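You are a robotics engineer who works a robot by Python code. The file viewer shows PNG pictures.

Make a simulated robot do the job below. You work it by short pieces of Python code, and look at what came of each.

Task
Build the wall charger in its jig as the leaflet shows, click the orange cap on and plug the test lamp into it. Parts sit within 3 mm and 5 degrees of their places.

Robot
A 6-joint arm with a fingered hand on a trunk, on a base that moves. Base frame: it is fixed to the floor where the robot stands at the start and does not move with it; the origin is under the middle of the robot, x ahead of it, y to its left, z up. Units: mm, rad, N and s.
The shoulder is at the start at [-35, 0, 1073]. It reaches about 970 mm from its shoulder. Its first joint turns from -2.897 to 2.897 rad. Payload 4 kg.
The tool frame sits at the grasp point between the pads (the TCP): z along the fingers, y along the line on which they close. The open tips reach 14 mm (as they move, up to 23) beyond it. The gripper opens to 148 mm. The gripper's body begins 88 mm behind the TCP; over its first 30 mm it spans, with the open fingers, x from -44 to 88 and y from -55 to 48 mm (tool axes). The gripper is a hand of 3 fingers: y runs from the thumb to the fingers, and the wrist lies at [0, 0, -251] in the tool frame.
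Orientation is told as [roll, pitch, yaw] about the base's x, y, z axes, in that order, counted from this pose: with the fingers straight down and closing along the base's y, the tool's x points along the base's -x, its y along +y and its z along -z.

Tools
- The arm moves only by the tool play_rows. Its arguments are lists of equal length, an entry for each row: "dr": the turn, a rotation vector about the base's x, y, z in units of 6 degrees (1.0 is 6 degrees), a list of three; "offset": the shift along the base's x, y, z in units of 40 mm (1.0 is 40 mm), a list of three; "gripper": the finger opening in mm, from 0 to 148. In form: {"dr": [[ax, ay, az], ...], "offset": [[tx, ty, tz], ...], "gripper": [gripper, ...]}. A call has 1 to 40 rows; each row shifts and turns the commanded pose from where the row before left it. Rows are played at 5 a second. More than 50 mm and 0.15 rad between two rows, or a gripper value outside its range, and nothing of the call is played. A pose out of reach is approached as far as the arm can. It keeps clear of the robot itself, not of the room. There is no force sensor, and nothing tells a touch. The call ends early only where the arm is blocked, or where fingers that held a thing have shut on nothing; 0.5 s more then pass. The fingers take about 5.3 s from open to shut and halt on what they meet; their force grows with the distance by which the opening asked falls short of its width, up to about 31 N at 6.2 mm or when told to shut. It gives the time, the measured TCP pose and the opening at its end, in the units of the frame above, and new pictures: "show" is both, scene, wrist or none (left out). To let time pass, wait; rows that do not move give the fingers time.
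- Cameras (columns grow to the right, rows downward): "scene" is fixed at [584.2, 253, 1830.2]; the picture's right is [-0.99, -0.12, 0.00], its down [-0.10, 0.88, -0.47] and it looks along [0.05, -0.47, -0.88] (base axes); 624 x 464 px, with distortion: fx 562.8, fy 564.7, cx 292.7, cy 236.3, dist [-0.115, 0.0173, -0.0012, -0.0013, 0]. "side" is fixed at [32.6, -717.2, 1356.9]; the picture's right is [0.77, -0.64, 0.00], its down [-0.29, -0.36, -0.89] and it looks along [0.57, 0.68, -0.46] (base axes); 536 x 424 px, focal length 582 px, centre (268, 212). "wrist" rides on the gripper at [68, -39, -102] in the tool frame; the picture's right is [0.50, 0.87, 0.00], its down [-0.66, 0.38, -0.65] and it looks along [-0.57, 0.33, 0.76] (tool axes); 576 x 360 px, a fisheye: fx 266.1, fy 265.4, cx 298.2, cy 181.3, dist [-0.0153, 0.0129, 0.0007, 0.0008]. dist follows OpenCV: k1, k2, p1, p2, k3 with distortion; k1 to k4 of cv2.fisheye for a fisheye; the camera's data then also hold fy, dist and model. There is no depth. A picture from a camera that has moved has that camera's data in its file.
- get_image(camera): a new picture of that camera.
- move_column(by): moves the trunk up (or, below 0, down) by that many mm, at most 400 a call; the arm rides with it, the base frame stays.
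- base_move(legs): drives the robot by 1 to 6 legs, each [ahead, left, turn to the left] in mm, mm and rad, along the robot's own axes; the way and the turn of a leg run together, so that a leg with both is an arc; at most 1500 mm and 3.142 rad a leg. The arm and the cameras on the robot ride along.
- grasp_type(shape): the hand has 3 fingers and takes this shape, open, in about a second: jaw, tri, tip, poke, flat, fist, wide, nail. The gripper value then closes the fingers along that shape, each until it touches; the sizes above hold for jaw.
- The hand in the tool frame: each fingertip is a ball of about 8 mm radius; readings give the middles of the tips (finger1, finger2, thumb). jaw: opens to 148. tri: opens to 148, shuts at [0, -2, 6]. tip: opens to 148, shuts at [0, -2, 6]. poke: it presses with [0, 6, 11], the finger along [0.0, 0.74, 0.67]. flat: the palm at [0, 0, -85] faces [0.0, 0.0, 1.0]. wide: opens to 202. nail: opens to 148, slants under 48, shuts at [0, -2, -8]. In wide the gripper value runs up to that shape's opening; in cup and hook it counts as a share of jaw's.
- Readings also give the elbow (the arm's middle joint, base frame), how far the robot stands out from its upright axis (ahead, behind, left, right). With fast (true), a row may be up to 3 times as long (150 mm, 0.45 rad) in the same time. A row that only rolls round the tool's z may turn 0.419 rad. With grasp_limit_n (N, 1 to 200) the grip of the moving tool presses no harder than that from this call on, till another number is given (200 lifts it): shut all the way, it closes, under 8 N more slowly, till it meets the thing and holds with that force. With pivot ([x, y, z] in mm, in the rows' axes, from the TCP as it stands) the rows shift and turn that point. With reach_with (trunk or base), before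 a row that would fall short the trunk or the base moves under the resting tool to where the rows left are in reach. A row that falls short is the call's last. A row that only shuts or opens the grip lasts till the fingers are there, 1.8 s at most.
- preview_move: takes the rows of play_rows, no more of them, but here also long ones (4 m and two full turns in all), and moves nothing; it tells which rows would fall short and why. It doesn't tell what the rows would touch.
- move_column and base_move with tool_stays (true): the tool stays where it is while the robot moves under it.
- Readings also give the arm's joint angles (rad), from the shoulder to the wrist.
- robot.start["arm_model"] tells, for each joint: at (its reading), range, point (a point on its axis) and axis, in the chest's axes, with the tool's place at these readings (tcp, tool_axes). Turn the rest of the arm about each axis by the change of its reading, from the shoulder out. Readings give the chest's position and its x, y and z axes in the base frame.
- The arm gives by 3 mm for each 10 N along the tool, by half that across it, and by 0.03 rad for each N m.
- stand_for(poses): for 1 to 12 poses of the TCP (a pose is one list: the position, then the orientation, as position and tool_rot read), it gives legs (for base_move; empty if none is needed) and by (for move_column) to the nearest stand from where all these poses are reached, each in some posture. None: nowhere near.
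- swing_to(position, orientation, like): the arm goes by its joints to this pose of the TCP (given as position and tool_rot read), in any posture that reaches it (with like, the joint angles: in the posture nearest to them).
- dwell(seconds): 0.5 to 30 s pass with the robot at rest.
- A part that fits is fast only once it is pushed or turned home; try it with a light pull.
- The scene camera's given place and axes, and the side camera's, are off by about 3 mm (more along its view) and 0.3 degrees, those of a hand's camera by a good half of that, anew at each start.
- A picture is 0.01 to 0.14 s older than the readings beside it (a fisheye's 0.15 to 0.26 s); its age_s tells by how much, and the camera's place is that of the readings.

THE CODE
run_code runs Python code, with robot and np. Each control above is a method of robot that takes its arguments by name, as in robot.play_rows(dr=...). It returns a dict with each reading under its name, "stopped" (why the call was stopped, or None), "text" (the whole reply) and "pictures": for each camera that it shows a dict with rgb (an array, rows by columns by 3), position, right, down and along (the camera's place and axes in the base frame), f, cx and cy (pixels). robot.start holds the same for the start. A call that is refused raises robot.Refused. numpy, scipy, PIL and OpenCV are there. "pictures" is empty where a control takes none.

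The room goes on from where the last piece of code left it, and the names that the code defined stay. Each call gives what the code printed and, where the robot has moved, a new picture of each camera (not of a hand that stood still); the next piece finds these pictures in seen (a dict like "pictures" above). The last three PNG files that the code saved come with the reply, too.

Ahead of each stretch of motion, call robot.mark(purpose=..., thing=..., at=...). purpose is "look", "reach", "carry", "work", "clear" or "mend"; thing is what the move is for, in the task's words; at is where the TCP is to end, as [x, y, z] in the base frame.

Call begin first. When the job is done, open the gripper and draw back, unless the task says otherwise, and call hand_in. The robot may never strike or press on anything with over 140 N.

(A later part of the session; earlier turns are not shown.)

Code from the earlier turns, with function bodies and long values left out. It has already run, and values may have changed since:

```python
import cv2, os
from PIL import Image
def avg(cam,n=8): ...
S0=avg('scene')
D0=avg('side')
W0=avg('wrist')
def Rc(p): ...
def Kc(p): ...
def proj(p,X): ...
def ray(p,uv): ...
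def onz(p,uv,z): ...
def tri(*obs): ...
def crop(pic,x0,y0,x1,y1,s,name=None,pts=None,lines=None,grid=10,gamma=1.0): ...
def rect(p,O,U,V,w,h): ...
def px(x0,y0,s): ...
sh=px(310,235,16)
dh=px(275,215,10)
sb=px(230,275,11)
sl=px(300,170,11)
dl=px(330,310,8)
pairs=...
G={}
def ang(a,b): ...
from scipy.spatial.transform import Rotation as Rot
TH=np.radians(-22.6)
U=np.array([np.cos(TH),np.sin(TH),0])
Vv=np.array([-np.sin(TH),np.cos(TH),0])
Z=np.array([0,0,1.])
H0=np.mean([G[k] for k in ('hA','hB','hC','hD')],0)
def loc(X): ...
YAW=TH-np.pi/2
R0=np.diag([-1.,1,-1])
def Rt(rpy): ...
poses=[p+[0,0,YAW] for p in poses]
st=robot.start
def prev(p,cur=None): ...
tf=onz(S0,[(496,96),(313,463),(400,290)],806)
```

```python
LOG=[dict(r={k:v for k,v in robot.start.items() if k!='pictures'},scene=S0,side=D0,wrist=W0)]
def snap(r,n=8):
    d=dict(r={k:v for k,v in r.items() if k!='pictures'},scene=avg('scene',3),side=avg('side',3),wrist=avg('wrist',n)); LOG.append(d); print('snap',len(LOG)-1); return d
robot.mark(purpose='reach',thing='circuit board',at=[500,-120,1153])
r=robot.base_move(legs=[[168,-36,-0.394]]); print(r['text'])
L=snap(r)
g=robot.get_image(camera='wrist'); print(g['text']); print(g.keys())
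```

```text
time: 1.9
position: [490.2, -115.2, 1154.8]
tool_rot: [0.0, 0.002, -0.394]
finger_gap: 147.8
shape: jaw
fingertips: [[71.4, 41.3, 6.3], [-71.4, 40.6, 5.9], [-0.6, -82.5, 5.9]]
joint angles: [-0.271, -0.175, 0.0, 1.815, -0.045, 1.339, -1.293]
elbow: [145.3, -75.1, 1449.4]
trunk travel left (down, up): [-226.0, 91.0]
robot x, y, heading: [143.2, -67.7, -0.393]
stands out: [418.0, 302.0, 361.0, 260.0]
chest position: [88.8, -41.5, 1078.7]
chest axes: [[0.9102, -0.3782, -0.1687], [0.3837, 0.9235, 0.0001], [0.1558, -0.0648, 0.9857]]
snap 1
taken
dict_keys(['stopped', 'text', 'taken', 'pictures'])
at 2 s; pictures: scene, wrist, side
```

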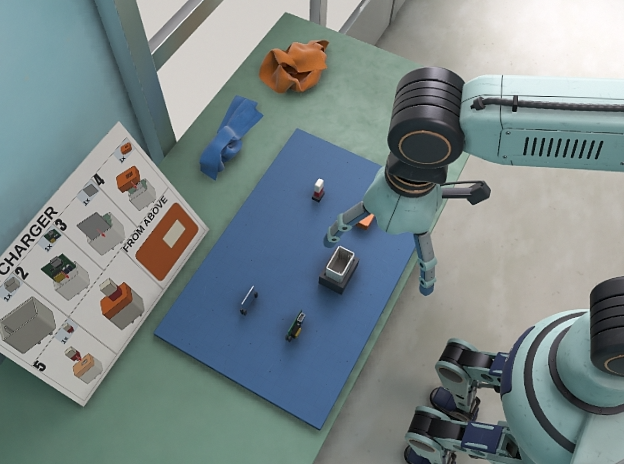

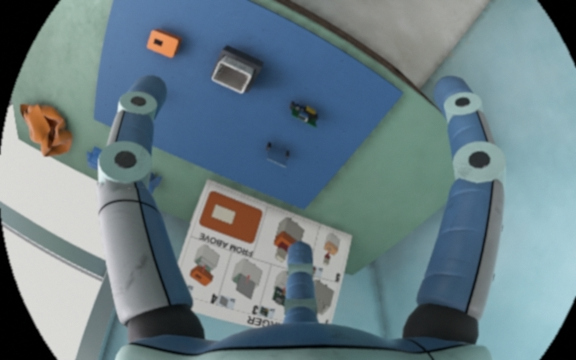

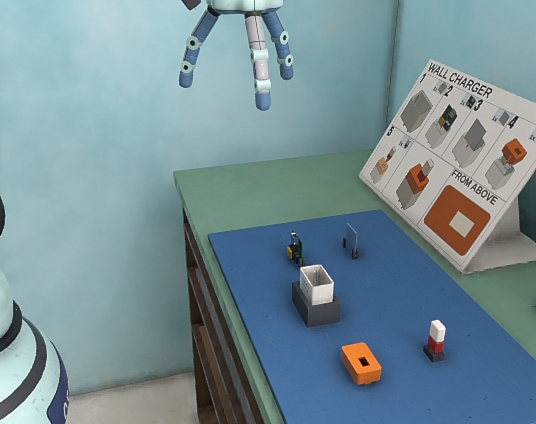

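```python
np.set_printoptions(precision=4,suppress=True)
for l in LOG:
    R=Rt(l['r']['tool_rot']); w=l['wrist']
    print(R.T@(w['position']-l['r']['position']), (Rc(w)@R).ravel())
np.set_printoptions(precision=2,suppress=True)
def W(u,v,z): return np.array([H0[0],H0[1],0])+u*U+v*Vv+z*Z
def onplane(p,uv,P0,n):
    d=ray(p,uv); t=((P0-p['position'])@n)/(d@n); return p['position']+d*t[:,None]
for q in [(255,528),(453,497)]: print('rim',loc(onplane(D0,dh(*q),W(0,26,0),Vv)[0]))
for q in [(396,565),(424,560),(324,595)]: print(loc(onplane(D0,dh(*q),W(0,23,0),Vv)[0]))
for q in [(470,175),(708,290)]: print('rim',loc(onz(S0,sh(*q),879)[0]))
for q in [(618,335),(645,335),(470,600)]: print(loc(onz(S0,sh(*q),872)[0]))
for p in poses: print(p[:3],prev(p,r).split('\n')[0])
crop(D0,296,260,338,292,24,'a.png',gamma=1.8,grid=5)
crop(L['wrist'],200,35,330,175,8,'b.png',pts=proj(L['wrist'],np.array(list(G.values()))))
```

```text
[  67.0371  -38.2339 -101.0289] [ 0.4993  0.8664 -0.0004 -0.6558  0.3777 -0.6537 -0.5663  0.3266  0.7567]
[  66.4194  -40.5246 -101.2674] [ 0.4985  0.8669 -0.0009 -0.6559  0.3765 -0.6542 -0.5668  0.3266  0.7563]
rim [-18.    26.   879.11]
rim [ 13.91  26.   878.64]
[  3.84  23.   870.18]
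[  8.38  23.   870.21]
[ -7.68  23.   866.99]
rim [ 17.63 -26.59 879.  ]
rim [-13.89 -26.76 879.  ]
[ -6.22 -19.66 872.  ]
[ -9.03 -21.22 872.  ]
[ -6.5   19.55 872.  ]
[619, -87, 865] every row is in reach
[619, -87, 960] every row is in reach
[712, -127, 865] every row is in reach
[712, -127, 960] every row is in reach
[547, -210, 890] every row is in reach
[547, -210, 980] every row is in reach
[502, -343, 835] every row is in reach
[603, -386, 860] every row is in reach
[603, -386, 980] every row is in reach
at 2 s; pictures: scene, wrist, side, a.png, b.png
```

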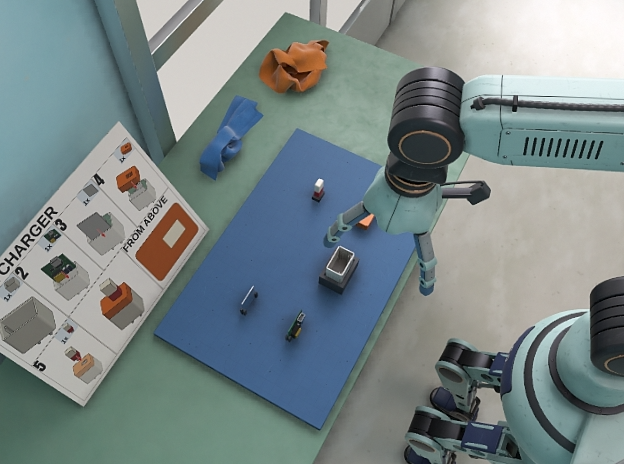

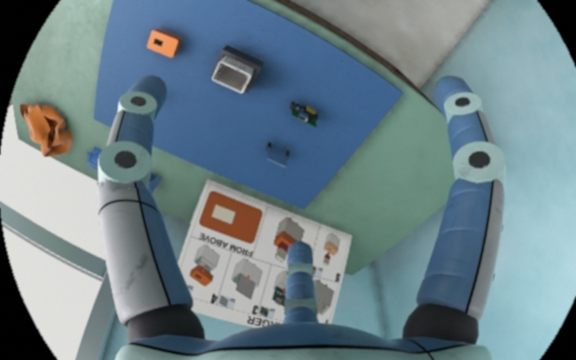

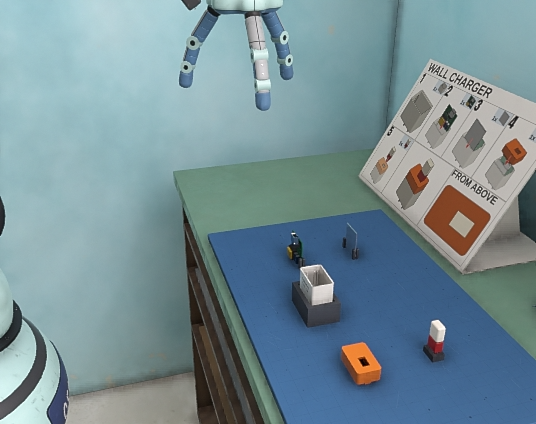

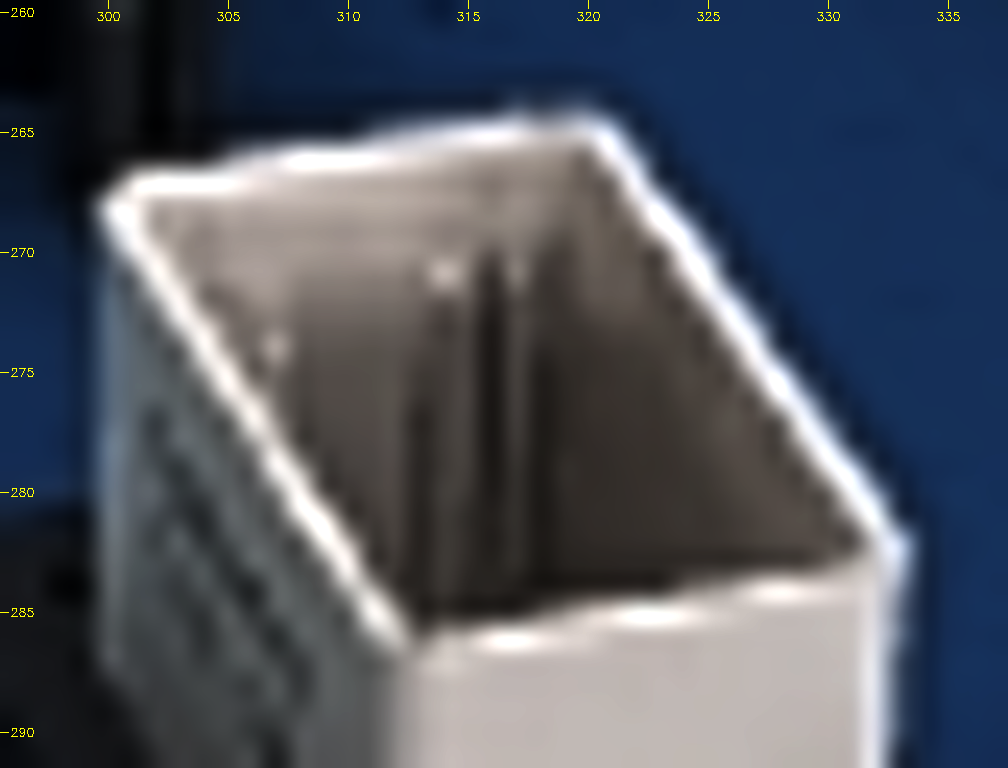

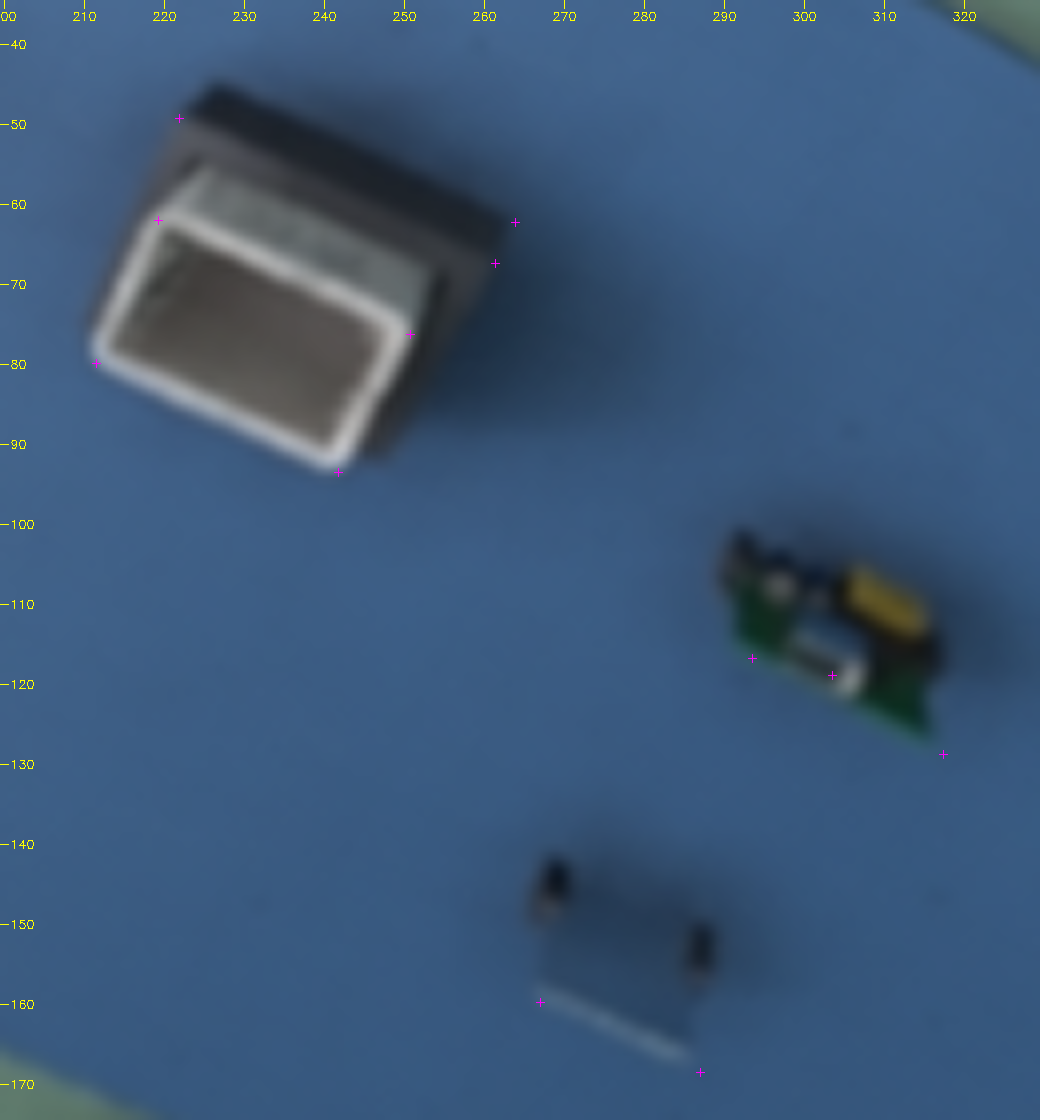

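```python
CMD=dict(p=np.array(r['position'],float),R=Rt([0,0,-0.3935]),g=148.)
def Ryaw(psi_deg): return Rt([0,0,TH+np.radians(psi_deg)])
RG=Ryaw(-90)
def ease(t): return 0.5*(t*t*(3-2*t))+0.5*t
def play(ps,Rs,gs,**kw):
    p,R=CMD['p'],CMD['R'];dr=[];of=[]
    for q,Q in zip(ps,Rs):
        of.append(((q-p)/40).tolist()); dr.append((Rot.from_matrix(Q@R.T).as_rotvec()/np.radians(6)).tolist()); p,R=q,Q
    r=robot.play_rows(dr=dr,offset=of,gripper=[float(g) for g in gs],**kw)
    CMD.update(p=np.array(p),R=R,g=gs[-1])
    e=Rot.from_matrix(Rt(r['tool_rot'])@R.T).as_rotvec()
    print('stopped',r['stopped'],'t',r['time'],'cmd',loc(p),'meas',loc(r['position']),'rot err deg(u,v,z)',np.degrees([e@U,e@Vv,e[2]]),'gap',r['finger_gap'],r['fingertips'])
    return r
def go(p=None,R=None,g=None,n=None,step=30,lin=False,**kw):
    p=CMD['p'] if p is None else np.array(p,float); R=CMD['R'] if R is None else R; g=CMD['g'] if g is None else g
    rv=Rot.from_matrix(R@CMD['R'].T).as_rotvec()
    if n is None: n=int(max(1,np.ceil(np.linalg.norm(p-CMD['p'])/step),np.ceil(np.linalg.norm(rv)/0.11)))
    ts=np.arange(1,n+1)/n; ss=ts if lin else ease(ts)
    return play([CMD['p']+(p-CMD['p'])*s for s in ss],[Rot.from_rotvec(rv*s).as_matrix()@CMD['R'] for s in ss],[CMD['g']+(g-CMD['g'])*t for t in ts],**kw)
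def camtool(l):
    R=Rt(l['r']['tool_rot']); w=l['wrist']
    print('cam in tool',R.T@(w['position']-l['r']['position']),'cam loc',loc(w['position']))
robot.mark(purpose='reach',thing='circuit board',at=W(22,152,866).tolist())
r=go(W(0,125,975),Ryaw(-70),70,n=14); print(r['text'])
L=snap(r); camtool(L)
crop(L['wrist'],0,0,576,360,2,'a.png',grid=50,pts=proj(L['wrist'],np.array(list(G.values()))))
```

```text
stopped None t 5.1 cmd [  0. 125. 975.] meas [  1.38 125.63 973.7 ] rot err deg(u,v,z) [ 0.15 -0.07  0.12] gap 69.8 [[37.1, 20.7, 6.2], [-36.9, 20.3, 5.7], [0.1, -41.7, 5.8]]
time: 5.1
position: [596.6, -94.9, 973.7]
tool_rot: [0.002, 0.002, -1.614]
finger_gap: 69.8
shape: jaw
fingertips: [[37.1, 20.7, 6.2], [-36.9, 20.3, 5.7], [0.1, -41.7, 5.8]]
joint angles: [-0.328, 0.246, 0.0, 1.812, -0.066, 0.925, 0.014]
elbow: [293.8, -83.7, 1404.4]
joints allow a turn about the tool's z of: [2.967, -2.967]
trunk travel left (down, up): [-226.0, 91.0]
robot x, y, heading: [143.6, -68.0, -0.393]
stands out: [489.0, 302.0, 361.0, 260.0]
chest position: [88.6, -41.4, 1078.7]
chest axes: [[0.9102, -0.3786, -0.1682], [0.3841, 0.9233, 0.0], [0.1553, -0.0646, 0.9858]]
snap 2
cam in tool [  67.12  -40.12 -101.85] cam loc [ -59.51  174.59 1075.6 ]
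at 5 s; pictures: scene, wrist, side, a.png
```

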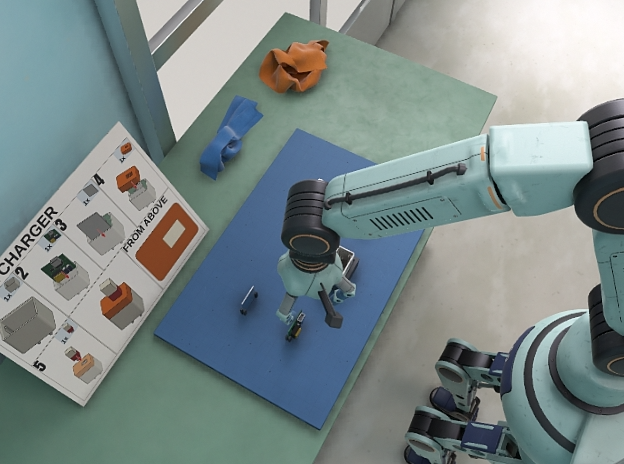

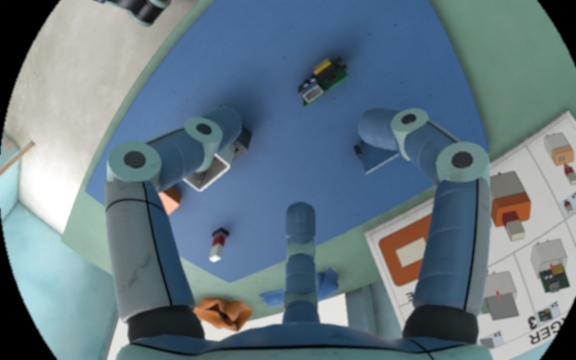

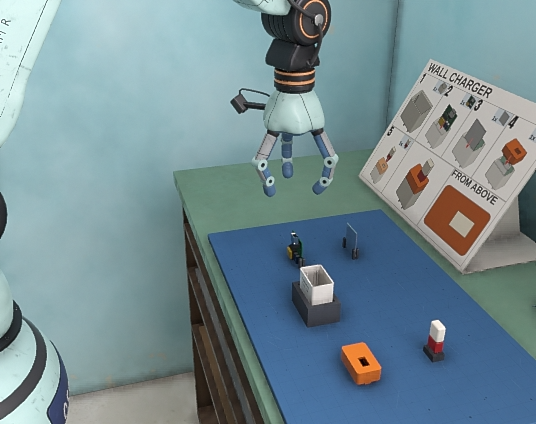

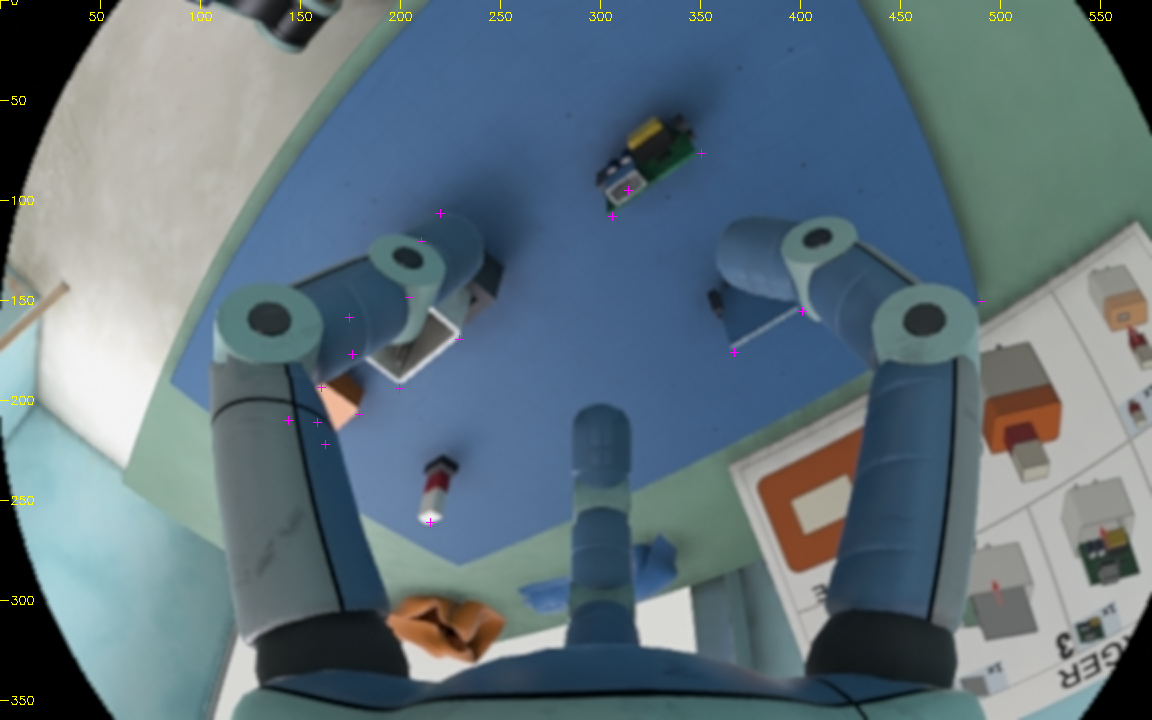

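```python
r=go(W(20,150,900),RG,34,n=7)
L=snap(r); camtool(L)
crop(L['wrist'],0,0,576,360,2,'a.png',grid=50,pts=proj(L['wrist'],np.array(list(G.values()))))
crop(L['wrist'],230,50,370,180,8,'b.png',gamma=.6)
crop(LOG[2]['wrist'],285,45,365,115,12,'c.png',gamma=.6)
```

```text
stopped None t 7.0 cmd [ 20. 150. 900.] meas [ 20.91 150.54 898.9 ] rot err deg(u,v,z) [-0.06  0.17 -0.04] gap 33.4 [[16.9, 10.2, 3.3], [-16.8, 10.0, 3.9], [-0.1, -22.1, 4.6]]
snap 3
cam in tool [  66.61  -37.78 -101.65] cam loc [ -16.51  217.29 1000.6 ]
at 7 s; pictures: scene, wrist, side, a.png, b.png, c.png
```

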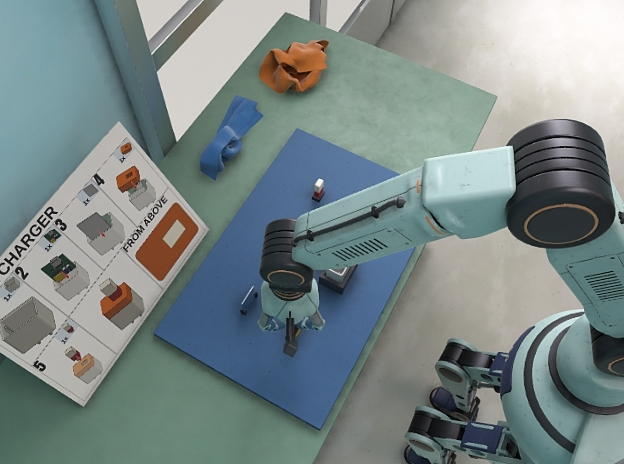

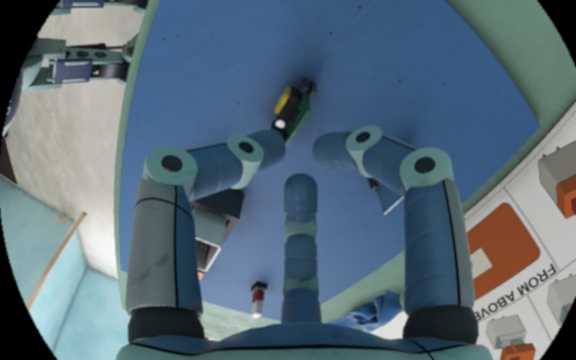

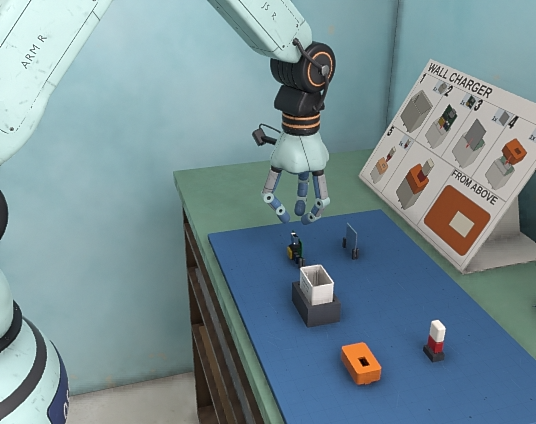

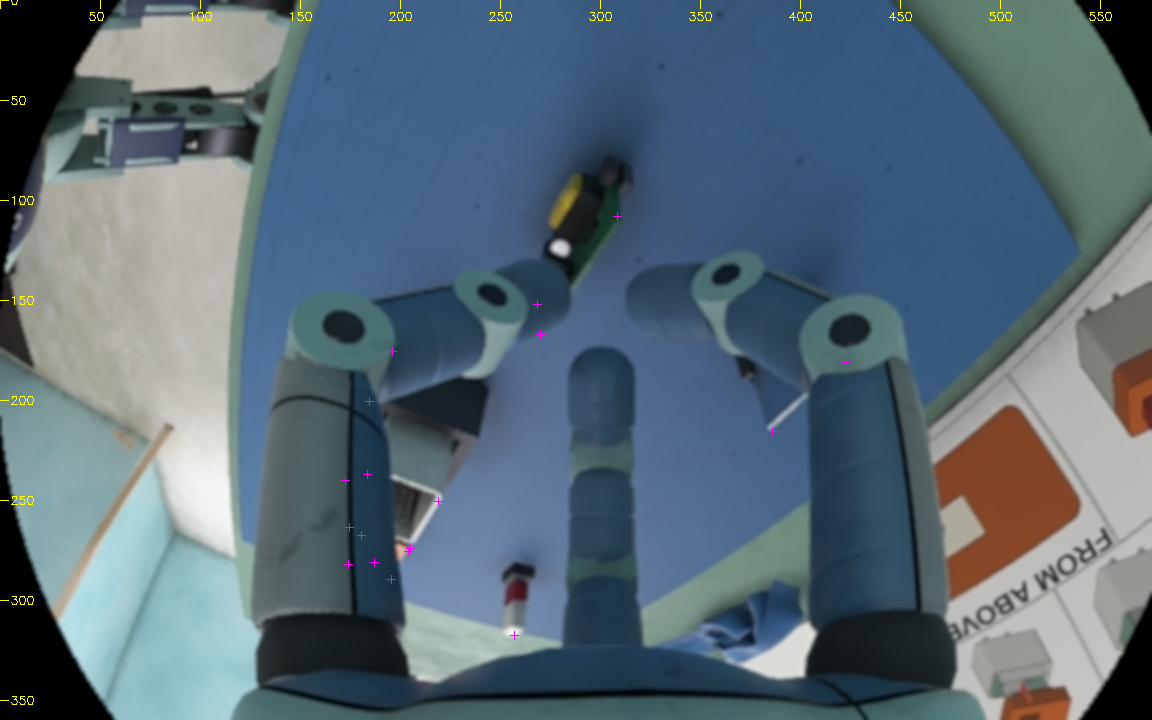

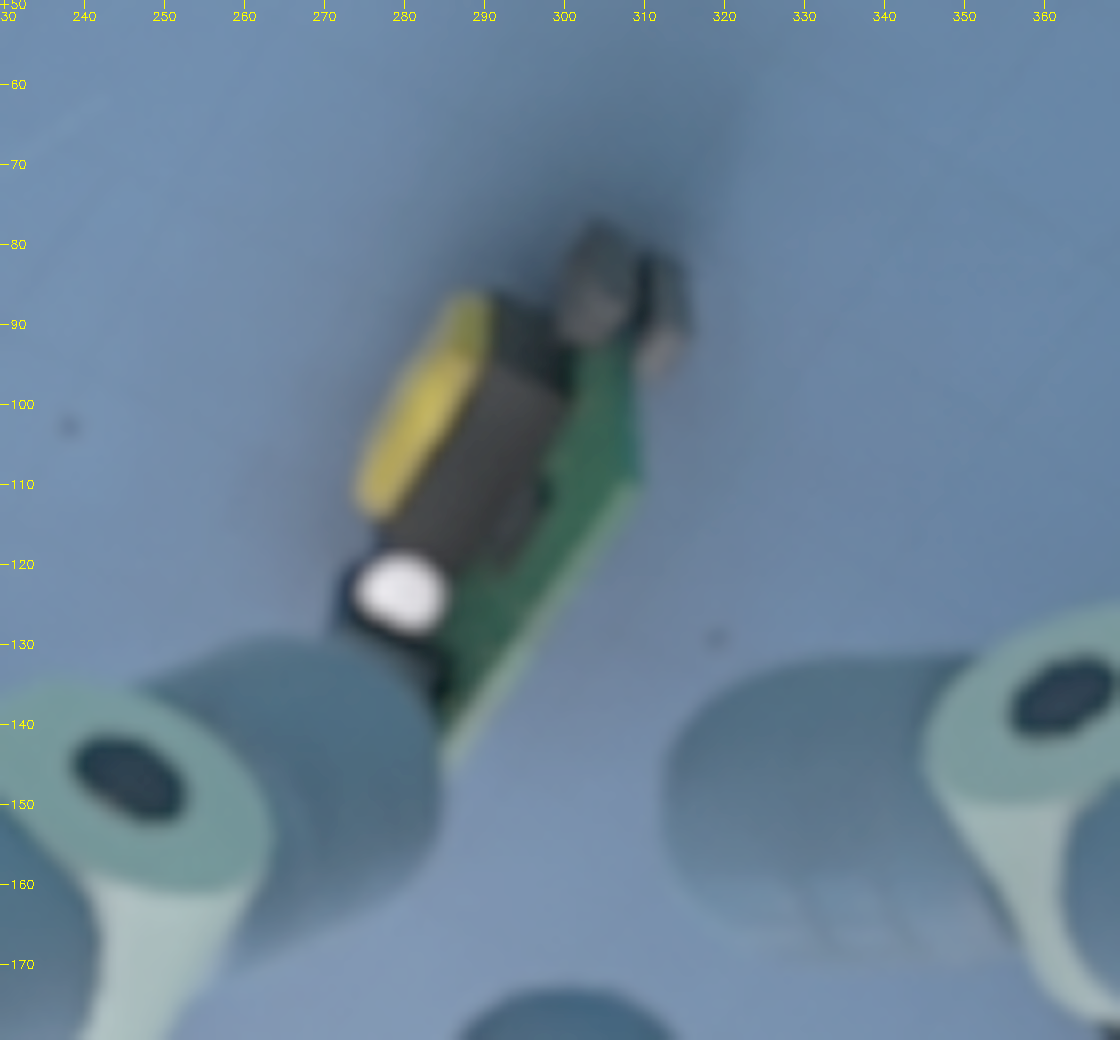

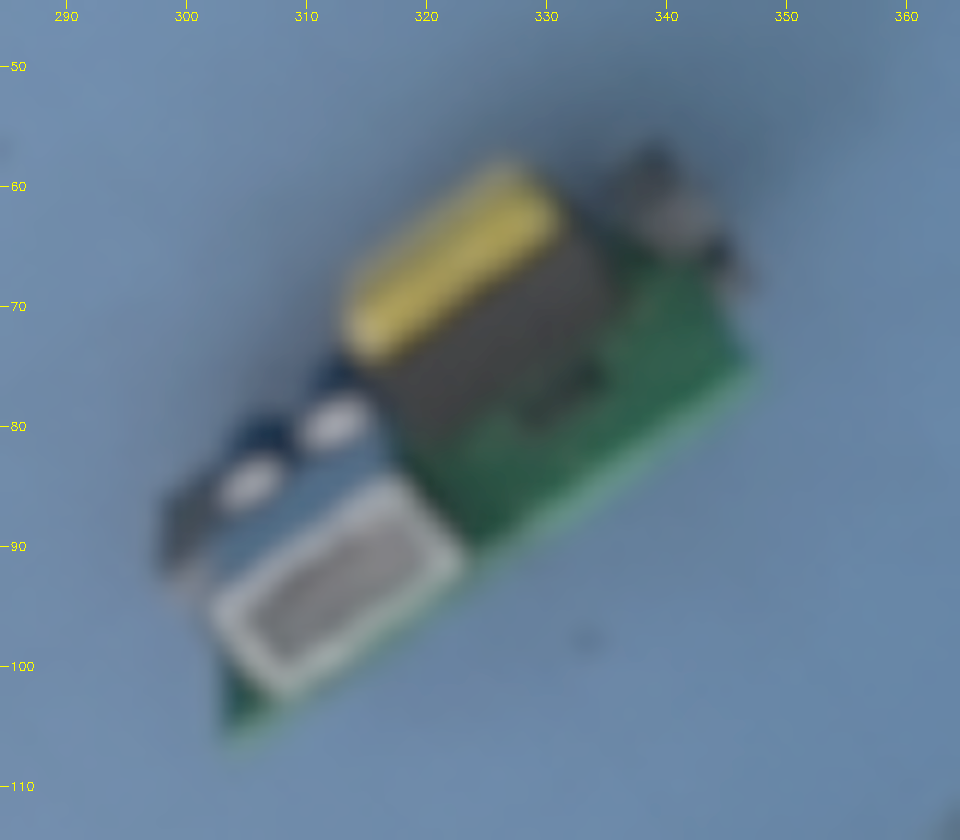

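```python
from scipy import ndimage as ndi, optimize as opt
LOG[3]['wrist']=avg('wrist',24)
def locs(X): X=np.atleast_2d(X); d=X-H0; return np.c_[d@U,d@Vv,X[:,2]]
def Ws(x): x=np.atleast_2d(np.array(x,float)); return np.array([H0[0],H0[1],0])+x[:,:1]*U+x[:,1:2]*Vv+x[:,2:3]*Z
def specks(p,sig,thr,z=812):
    im=p['f32']; g=np.log(im.sum(2)+10)
    sm=cv2.GaussianBlur(im,(0,0),1.0)
    blue=(sm[...,2]>sm[...,0]*1.45)&(sm[...,2]>sm[...,1]*1.2)
    d=ndi.gaussian_filter(g,sig*2.2)-ndi.gaussian_filter(g,sig)
    gxx=ndi.gaussian_filter(g,sig*1.3,order=(0,2));gyy=ndi.gaussian_filter(g,sig*1.3,order=(2,0));gxy=ndi.gaussian_filter(g,sig*1.3,order=(1,1))
    tr=(gxx+gyy)/2;df=np.hypot((gxx-gyy)/2,gxy); l1=(tr-df);l2=tr+df
    ok=ndi.binary_erosion(blue,iterations=int(3*sig+1))
    pk=(d==ndi.maximum_filter(d,5))&(d>thr)&ok&(l1>0.45*l2)
    out=[];k=int(np.ceil(3.2*sig))
    for y,x in zip(*np.nonzero(pk)):
        if min(x,y)<k or x>=g.shape[1]-k or y>=g.shape[0]-k: continue
        yy,xx=np.mgrid[-k:k+1,-k:k+1];pa=g[y-k:y+k+1,x-k:x+k+1]
        f=lambda a:(a[0]+a[1]*xx+a[2]*yy-a[3]*np.exp(-((xx-a[4])**2+(yy-a[5])**2)/(2*a[6]**2))-pa).ravel()
        s=opt.least_squares(f,[pa.mean(),0,0,.1,0,0,sig]); a=s.x; rms=np.sqrt(np.mean(s.fun**2))
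        if abs(a[4])>1.2 or abs(a[5])>1.2 or a[3]<5*rms or abs(a[6])>2.0*sig: continue
        uv=(x+a[4],y+a[5]); q=locs(onz(p,uv,z))[0]
        if -108<q[0]<250 and abs(q[1])<280: out.append([uv[0],uv[1],q[0],q[1],d[y,x],a[3]/rms])
    return np.array(out)
sp={}
sp['S']=specks(S0,.7,.008);sp['D']=specks(D0,.7,.008)
for i in range(4): sp[i]=specks(LOG[i]['wrist'],1.2,.012)
import matplotlib; matplotlib.use('Agg'); import matplotlib.pyplot as plt
plt.figure(figsize=(14,9.5))
for k,m in zip(sp,'x+osd^'):
    print(k,len(sp[k]))
    if len(sp[k]): plt.plot(-sp[k][:,3],sp[k][:,2],m,mfc='none',label=str(k),ms=9)
plt.legend();plt.axis('equal');plt.tight_layout();plt.savefig('a.png',dpi=90);plt.close()
```

```text
Traceback (most recent call last):
  File "code11", line 28, in <module>
    import matplotlib; matplotlib.use('Agg'); import matplotlib.pyplot as plt
    ^^^^^^^^^^^^^^^^^
ModuleNotFoundError: No module named 'matplotlib'
at 7 s; pictures: none, as the robot has not moved
```

```python
im=np.full((760,1160,3),255,np.uint8)
cols=[(255,0,0),(0,160,0),(0,0,255),(200,120,0),(160,0,160),(0,0,0)]
for (k,v),c,m in zip(sp.items(),cols,range(6)):
    print(k,len(v))
    for s in v: cv2.drawMarker(im,(int(580-2*s[3]),int(520-2*s[2])),c,m,12,1)
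Image.fromarray(im).save('a.png')
def hp(p,s=4,k=8):
    g=np.log(p['f32'].sum(2)+10); d=ndi.gaussian_filter(g,.6)-ndi.gaussian_filter(g,s); return np.repeat(np.clip(128+d*255*k,0,255).astype(np.uint8)[...,None],3,2)
crop(hp(S0,3),140,120,450,440,3,'b.png',pts=sp['S'][:,:2]+[3,0],grid=50)
crop(hp(LOG[3]['wrist']),0,0,576,360,2,'c.png',pts=sp[3][:,:2]+[5,0],grid=50)
```

```text
S 68
D 155
0 1
1 8
2 16
3 12
at 7 s; pictures: a.png, b.png, c.png
```

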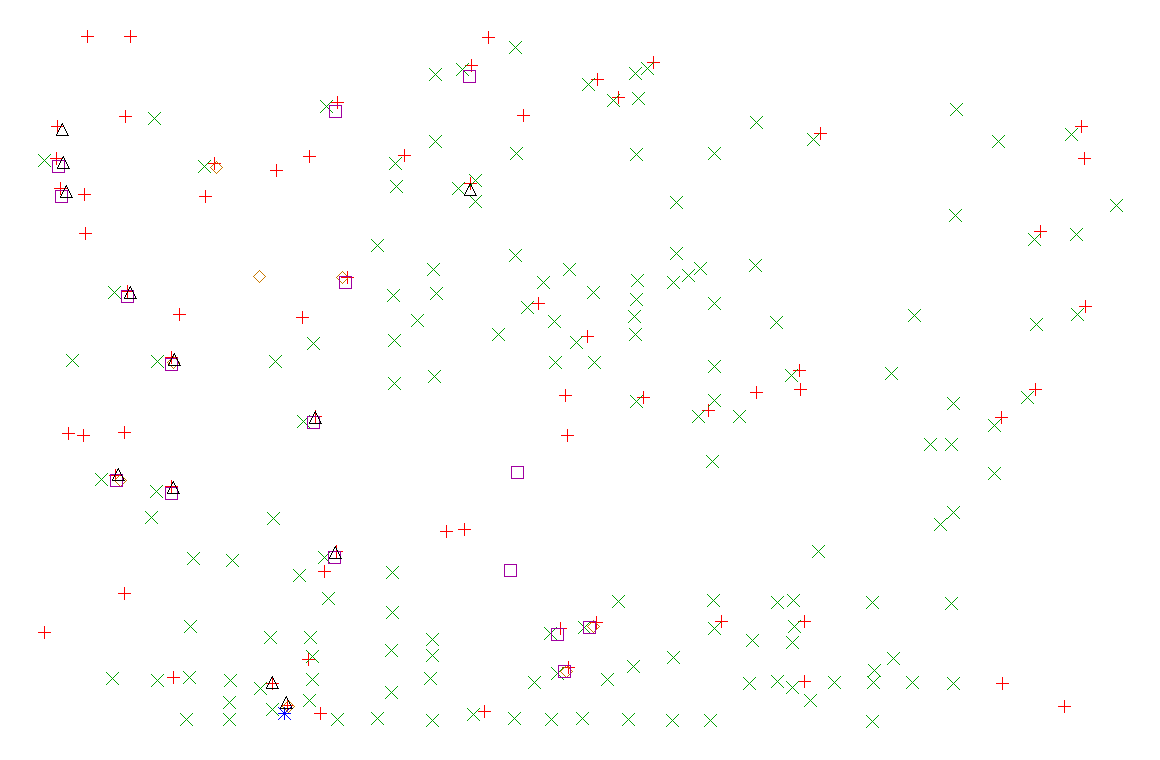

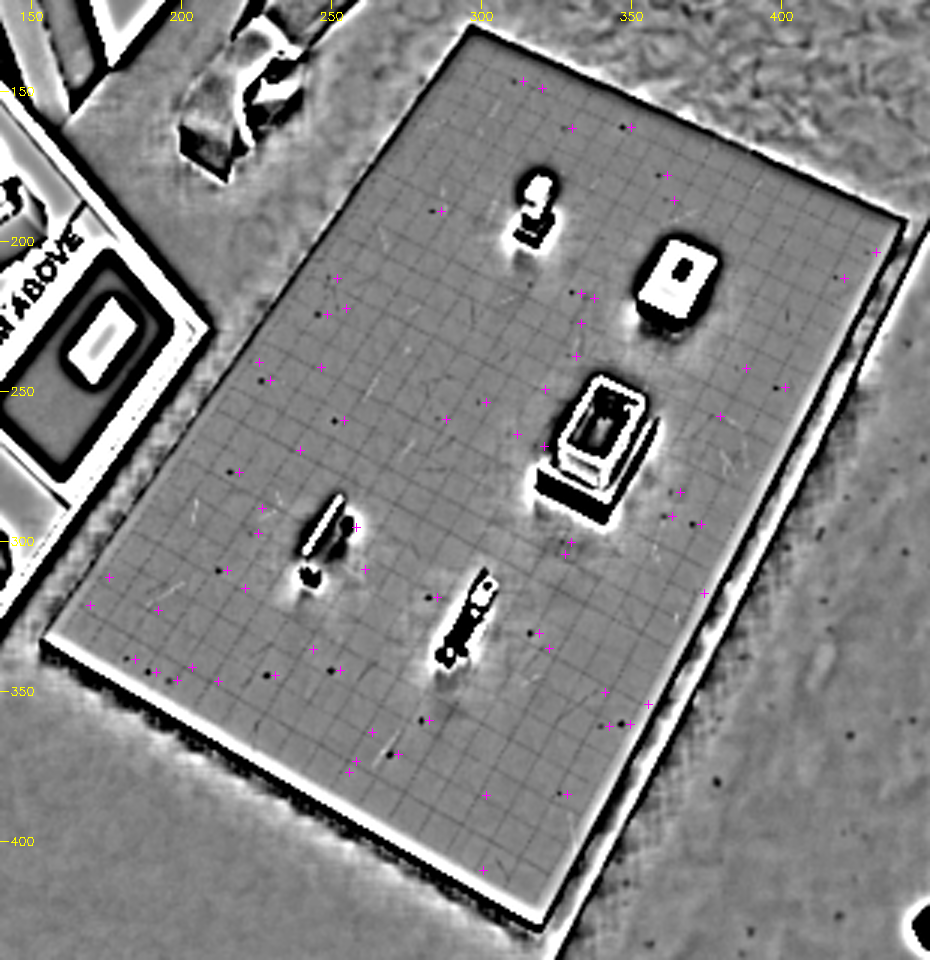

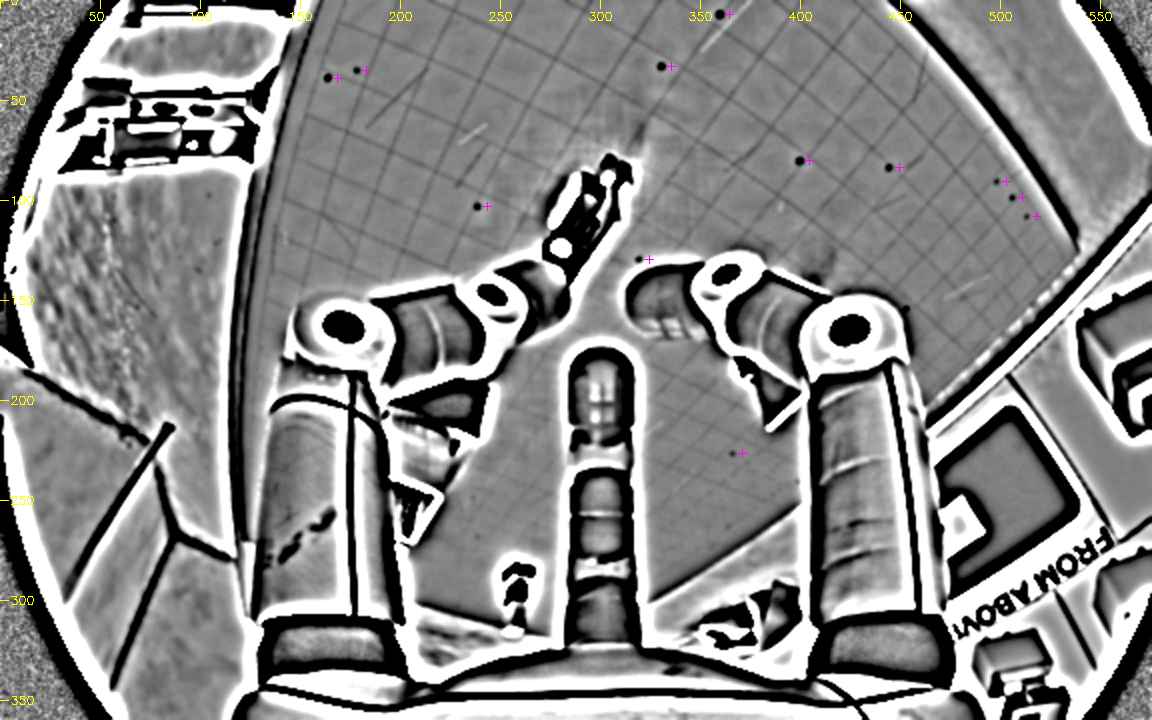

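```python
ZM=812.
def adj(p,x):
    q=dict(p); Q=Rot.from_rotvec(np.array(x[3:6])*1e-3).as_matrix()
    M=Rc(p); u_,s_,vt=np.linalg.svd(M); M=u_@vt
    q['position']=p['position']+np.array(x[:3]); q['right'],q['down'],q['along']=Q@M[0],Q@M[1],Q@M[2]; return q
def matmask(p,wr):
    im=p['f32']; g=np.log(im.sum(2)+10); sm=cv2.GaussianBlur(im,(0,0),1.0)
    blue=(sm[...,2]>sm[...,0]*1.45)&(sm[...,2]>sm[...,1]*1.2)
    gm=ndi.gaussian_gradient_magnitude(g,1.5)
    m=blue&(gm<0.014)
    m=ndi.binary_erosion(m,iterations=5 if wr else 3)
    lab,n=ndi.label(m); sz=ndi.sum(m,lab,range(1,n+1)); m=np.isin(lab,1+np.nonzero(sz>500)[0])
    return g,m
def gridfit(p,init=None,verbose=True,extra=None,excl=None):
    wr=p.get('model')=='fisheye'; p0=init or p
    g,m=matmask(p,wr)
    if excl is not None: m&=~excl
    s2=3.5 if wr else 2.0
    mm=ndi.binary_dilation(m,iterations=2).astype(float)
    d=ndi.gaussian_filter(g,.7 if wr else .5)-ndi.gaussian_filter(g,s2)
    yy,xx=np.nonzero(m); rays=ray(p0,np.c_[xx,yy]); q=locs(p0['position']+rays*((ZM-p0['position'][2])/rays[:,2])[:,None])
    k=(rays[:,2]<-.2)&(q[:,0]>-104)&(q[:,0]<244)&(abs(q[:,1])<274)&(abs(d[yy,xx])<.04)
    yy,xx=yy[k],xx[k]; uv=np.c_[xx,yy].astype(float); dv=d[yy,xx]; rc=rays[k]@Rc(p0).T
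    q0=q[k]; qx=locs(onz(p0,uv+[1,0],ZM))-q0; qy=locs(onz(p0,uv+[0,1],ZM))-q0
    sc=np.hypot(qx[:,:2],qy[:,:2])  # mm per px for u and v
    def model(x,sig):
        c=adj(p0,x); rr=rc@Rc(c); q=locs(c['position']+rr*((ZM-c['position'][2])/rr[:,2])[:,None])[:,:2]
        e=((q+10)%20-10)/sc; sb=np.hypot(sig,s2); per=20/sc
        f=sum(np.exp(-(e+j*per)**2/(2*sig**2))/sig-np.exp(-(e+j*per)**2/(2*sb**2))/sb for j in (-1,0,1))
        return -(f/sc).sum(1)
    x=np.zeros(6)
    for sig in ((2.2,1.4) if wr else (1.2,.75)):
        def res(x):
            mo=model(x,sig); A=max((mo@dv)/(mo@mo),1e-3); return (A*mo-dv)/.004
        s=opt.least_squares(res,x,loss='soft_l1',diff_step=None,x_scale=1.0,max_nfev=30); x=s.x
    mo=model(x,sig); cc=np.corrcoef(mo,dv)[0,1]
    sd=np.sqrt(np.diag(np.linalg.inv(s.jac.T@s.jac)))*np.std(s.fun)*3
    c=adj(p0,x); c['rgb']=p['rgb'];c['f32']=p['f32']
    if verbose:
        e=Rot.from_matrix(Rc(c).T@Rc(p)).as_rotvec()
        print('n',len(dv),'corr %.2f'%cc,'pos',loc(c['position']),'d',loc(c['position'])-loc(p['position']),'rot deg',np.degrees([e@U,e@Vv,e[2]]),'sd',sd)
    return c
Sg=gridfit(S0)
# speck map from scene
sS=specks(Sg,.7,.014); MAP=sS[:,2:4].copy(); print(len(MAP))
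def speckfit(p,sig,thr,tol=8,init=None):
    p0=dict(init or p); p0['f32']=p['f32'];p0['rgb']=p['rgb']
    s=specks(p0,sig,thr)
    if len(s)==0: return p0
    D=np.linalg.norm(s[:,None,2:4]-MAP[None],axis=2); j=D.argmin(1); k=D.min(1)<tol
    if k.sum()==0: return p0
    X=Ws(np.c_[MAP[j[k]],np.full(k.sum(),ZM)]); uv=s[k,:2]
    f=lambda x:np.r_[((proj(adj(p0,x),X)-uv)/.3).ravel(),x[:3]/3,x[3:]/5]
    o=opt.least_squares(f,np.zeros(6),loss='soft_l1'); print('specks',k.sum(),'median res px %.2f'%np.median(abs(o.fun[:-6])*.3)); return adj(p0,o.x)
Dg=gridfit(D0,speckfit(D0,.7,.02,9))
for i in (1,2,3):
    w=LOG[i]['wrist']; LOG[i]['wg']=gridfit(w,speckfit(w,1.2,.01))
```

```text
n 32087 corr 0.31 pos [-147.16  442.35 1833.19] d [-3.4   0.3   2.99] rot deg [0.12 0.02 0.14] sd [3.86 3.05 2.59 3.3  3.53 0.94]
33
specks 27 median res px 0.16
n 33058 corr 0.34 pos [-284.42 -658.2  1360.87] d [-4.26  7.43  3.97] rot deg [-0.9  -0.51 -0.16] sd [0.86 1.11 1.26 1.26 1.31 1.04]
specks 9 median res px 0.16
n 23984 corr 0.46 pos [-157.54   15.45 1261.68] d [-2.3  -9.99  5.48] rot deg [ 0.06 -0.02  0.28] sd [1.59 1.64 1.05 3.09 3.53 1.25]
specks 15 median res px 0.19
n 40531 corr 0.26 pos [ -60.24  177.52 1078.46] d [-0.74  2.93  2.86] rot deg [-0.38  0.03  0.17] sd [1.27 0.86 0.69 3.02 4.22 1.57]
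specks 12 median res px 0.19
n 51954 corr 0.37 pos [ -19.86  218.55 1003.6 ] d [-3.34  1.26  3.  ] rot deg [-0.01  0.08  0.63] sd [0.41 0.35 0.24 1.75 1.74 0.79]
at 7 s; pictures: none, as the robot has not moved
```

```python
def ortho(p,img,u0=-120,u1=260,v0=-290,v1=290,s=2,z=ZM):
    vv,uu=np.meshgrid(np.arange(v1,v0,-1/s),np.arange(u1,u0,-1/s))
    q=proj(p,Ws(np.c_[uu.ravel(),vv.ravel(),np.full(uu.size,z)])).reshape(*uu.shape,2).astype(np.float32)
    o=cv2.remap(img,q[...,0],q[...,1],cv2.INTER_CUBIC)
    return o
def og(p,img,name):
    o=ortho(p,img)
    for u in range(-100,260,20):
        for v in range(-280,281,20): cv2.circle(o,(int((290-v)*2),int((260-u)*2)),1,(255,0,0),-1)
    Image.fromarray(o).save(name)
og(Sg,hp(S0,3,14),'a.png');og(Dg,hp(D0,3,14),'b.png');og(LOG[3]['wg'],hp(LOG[3]['wrist'],4,14),'c.png')
```

```text
at 7 s; pictures: a.png, b.png, c.png
```

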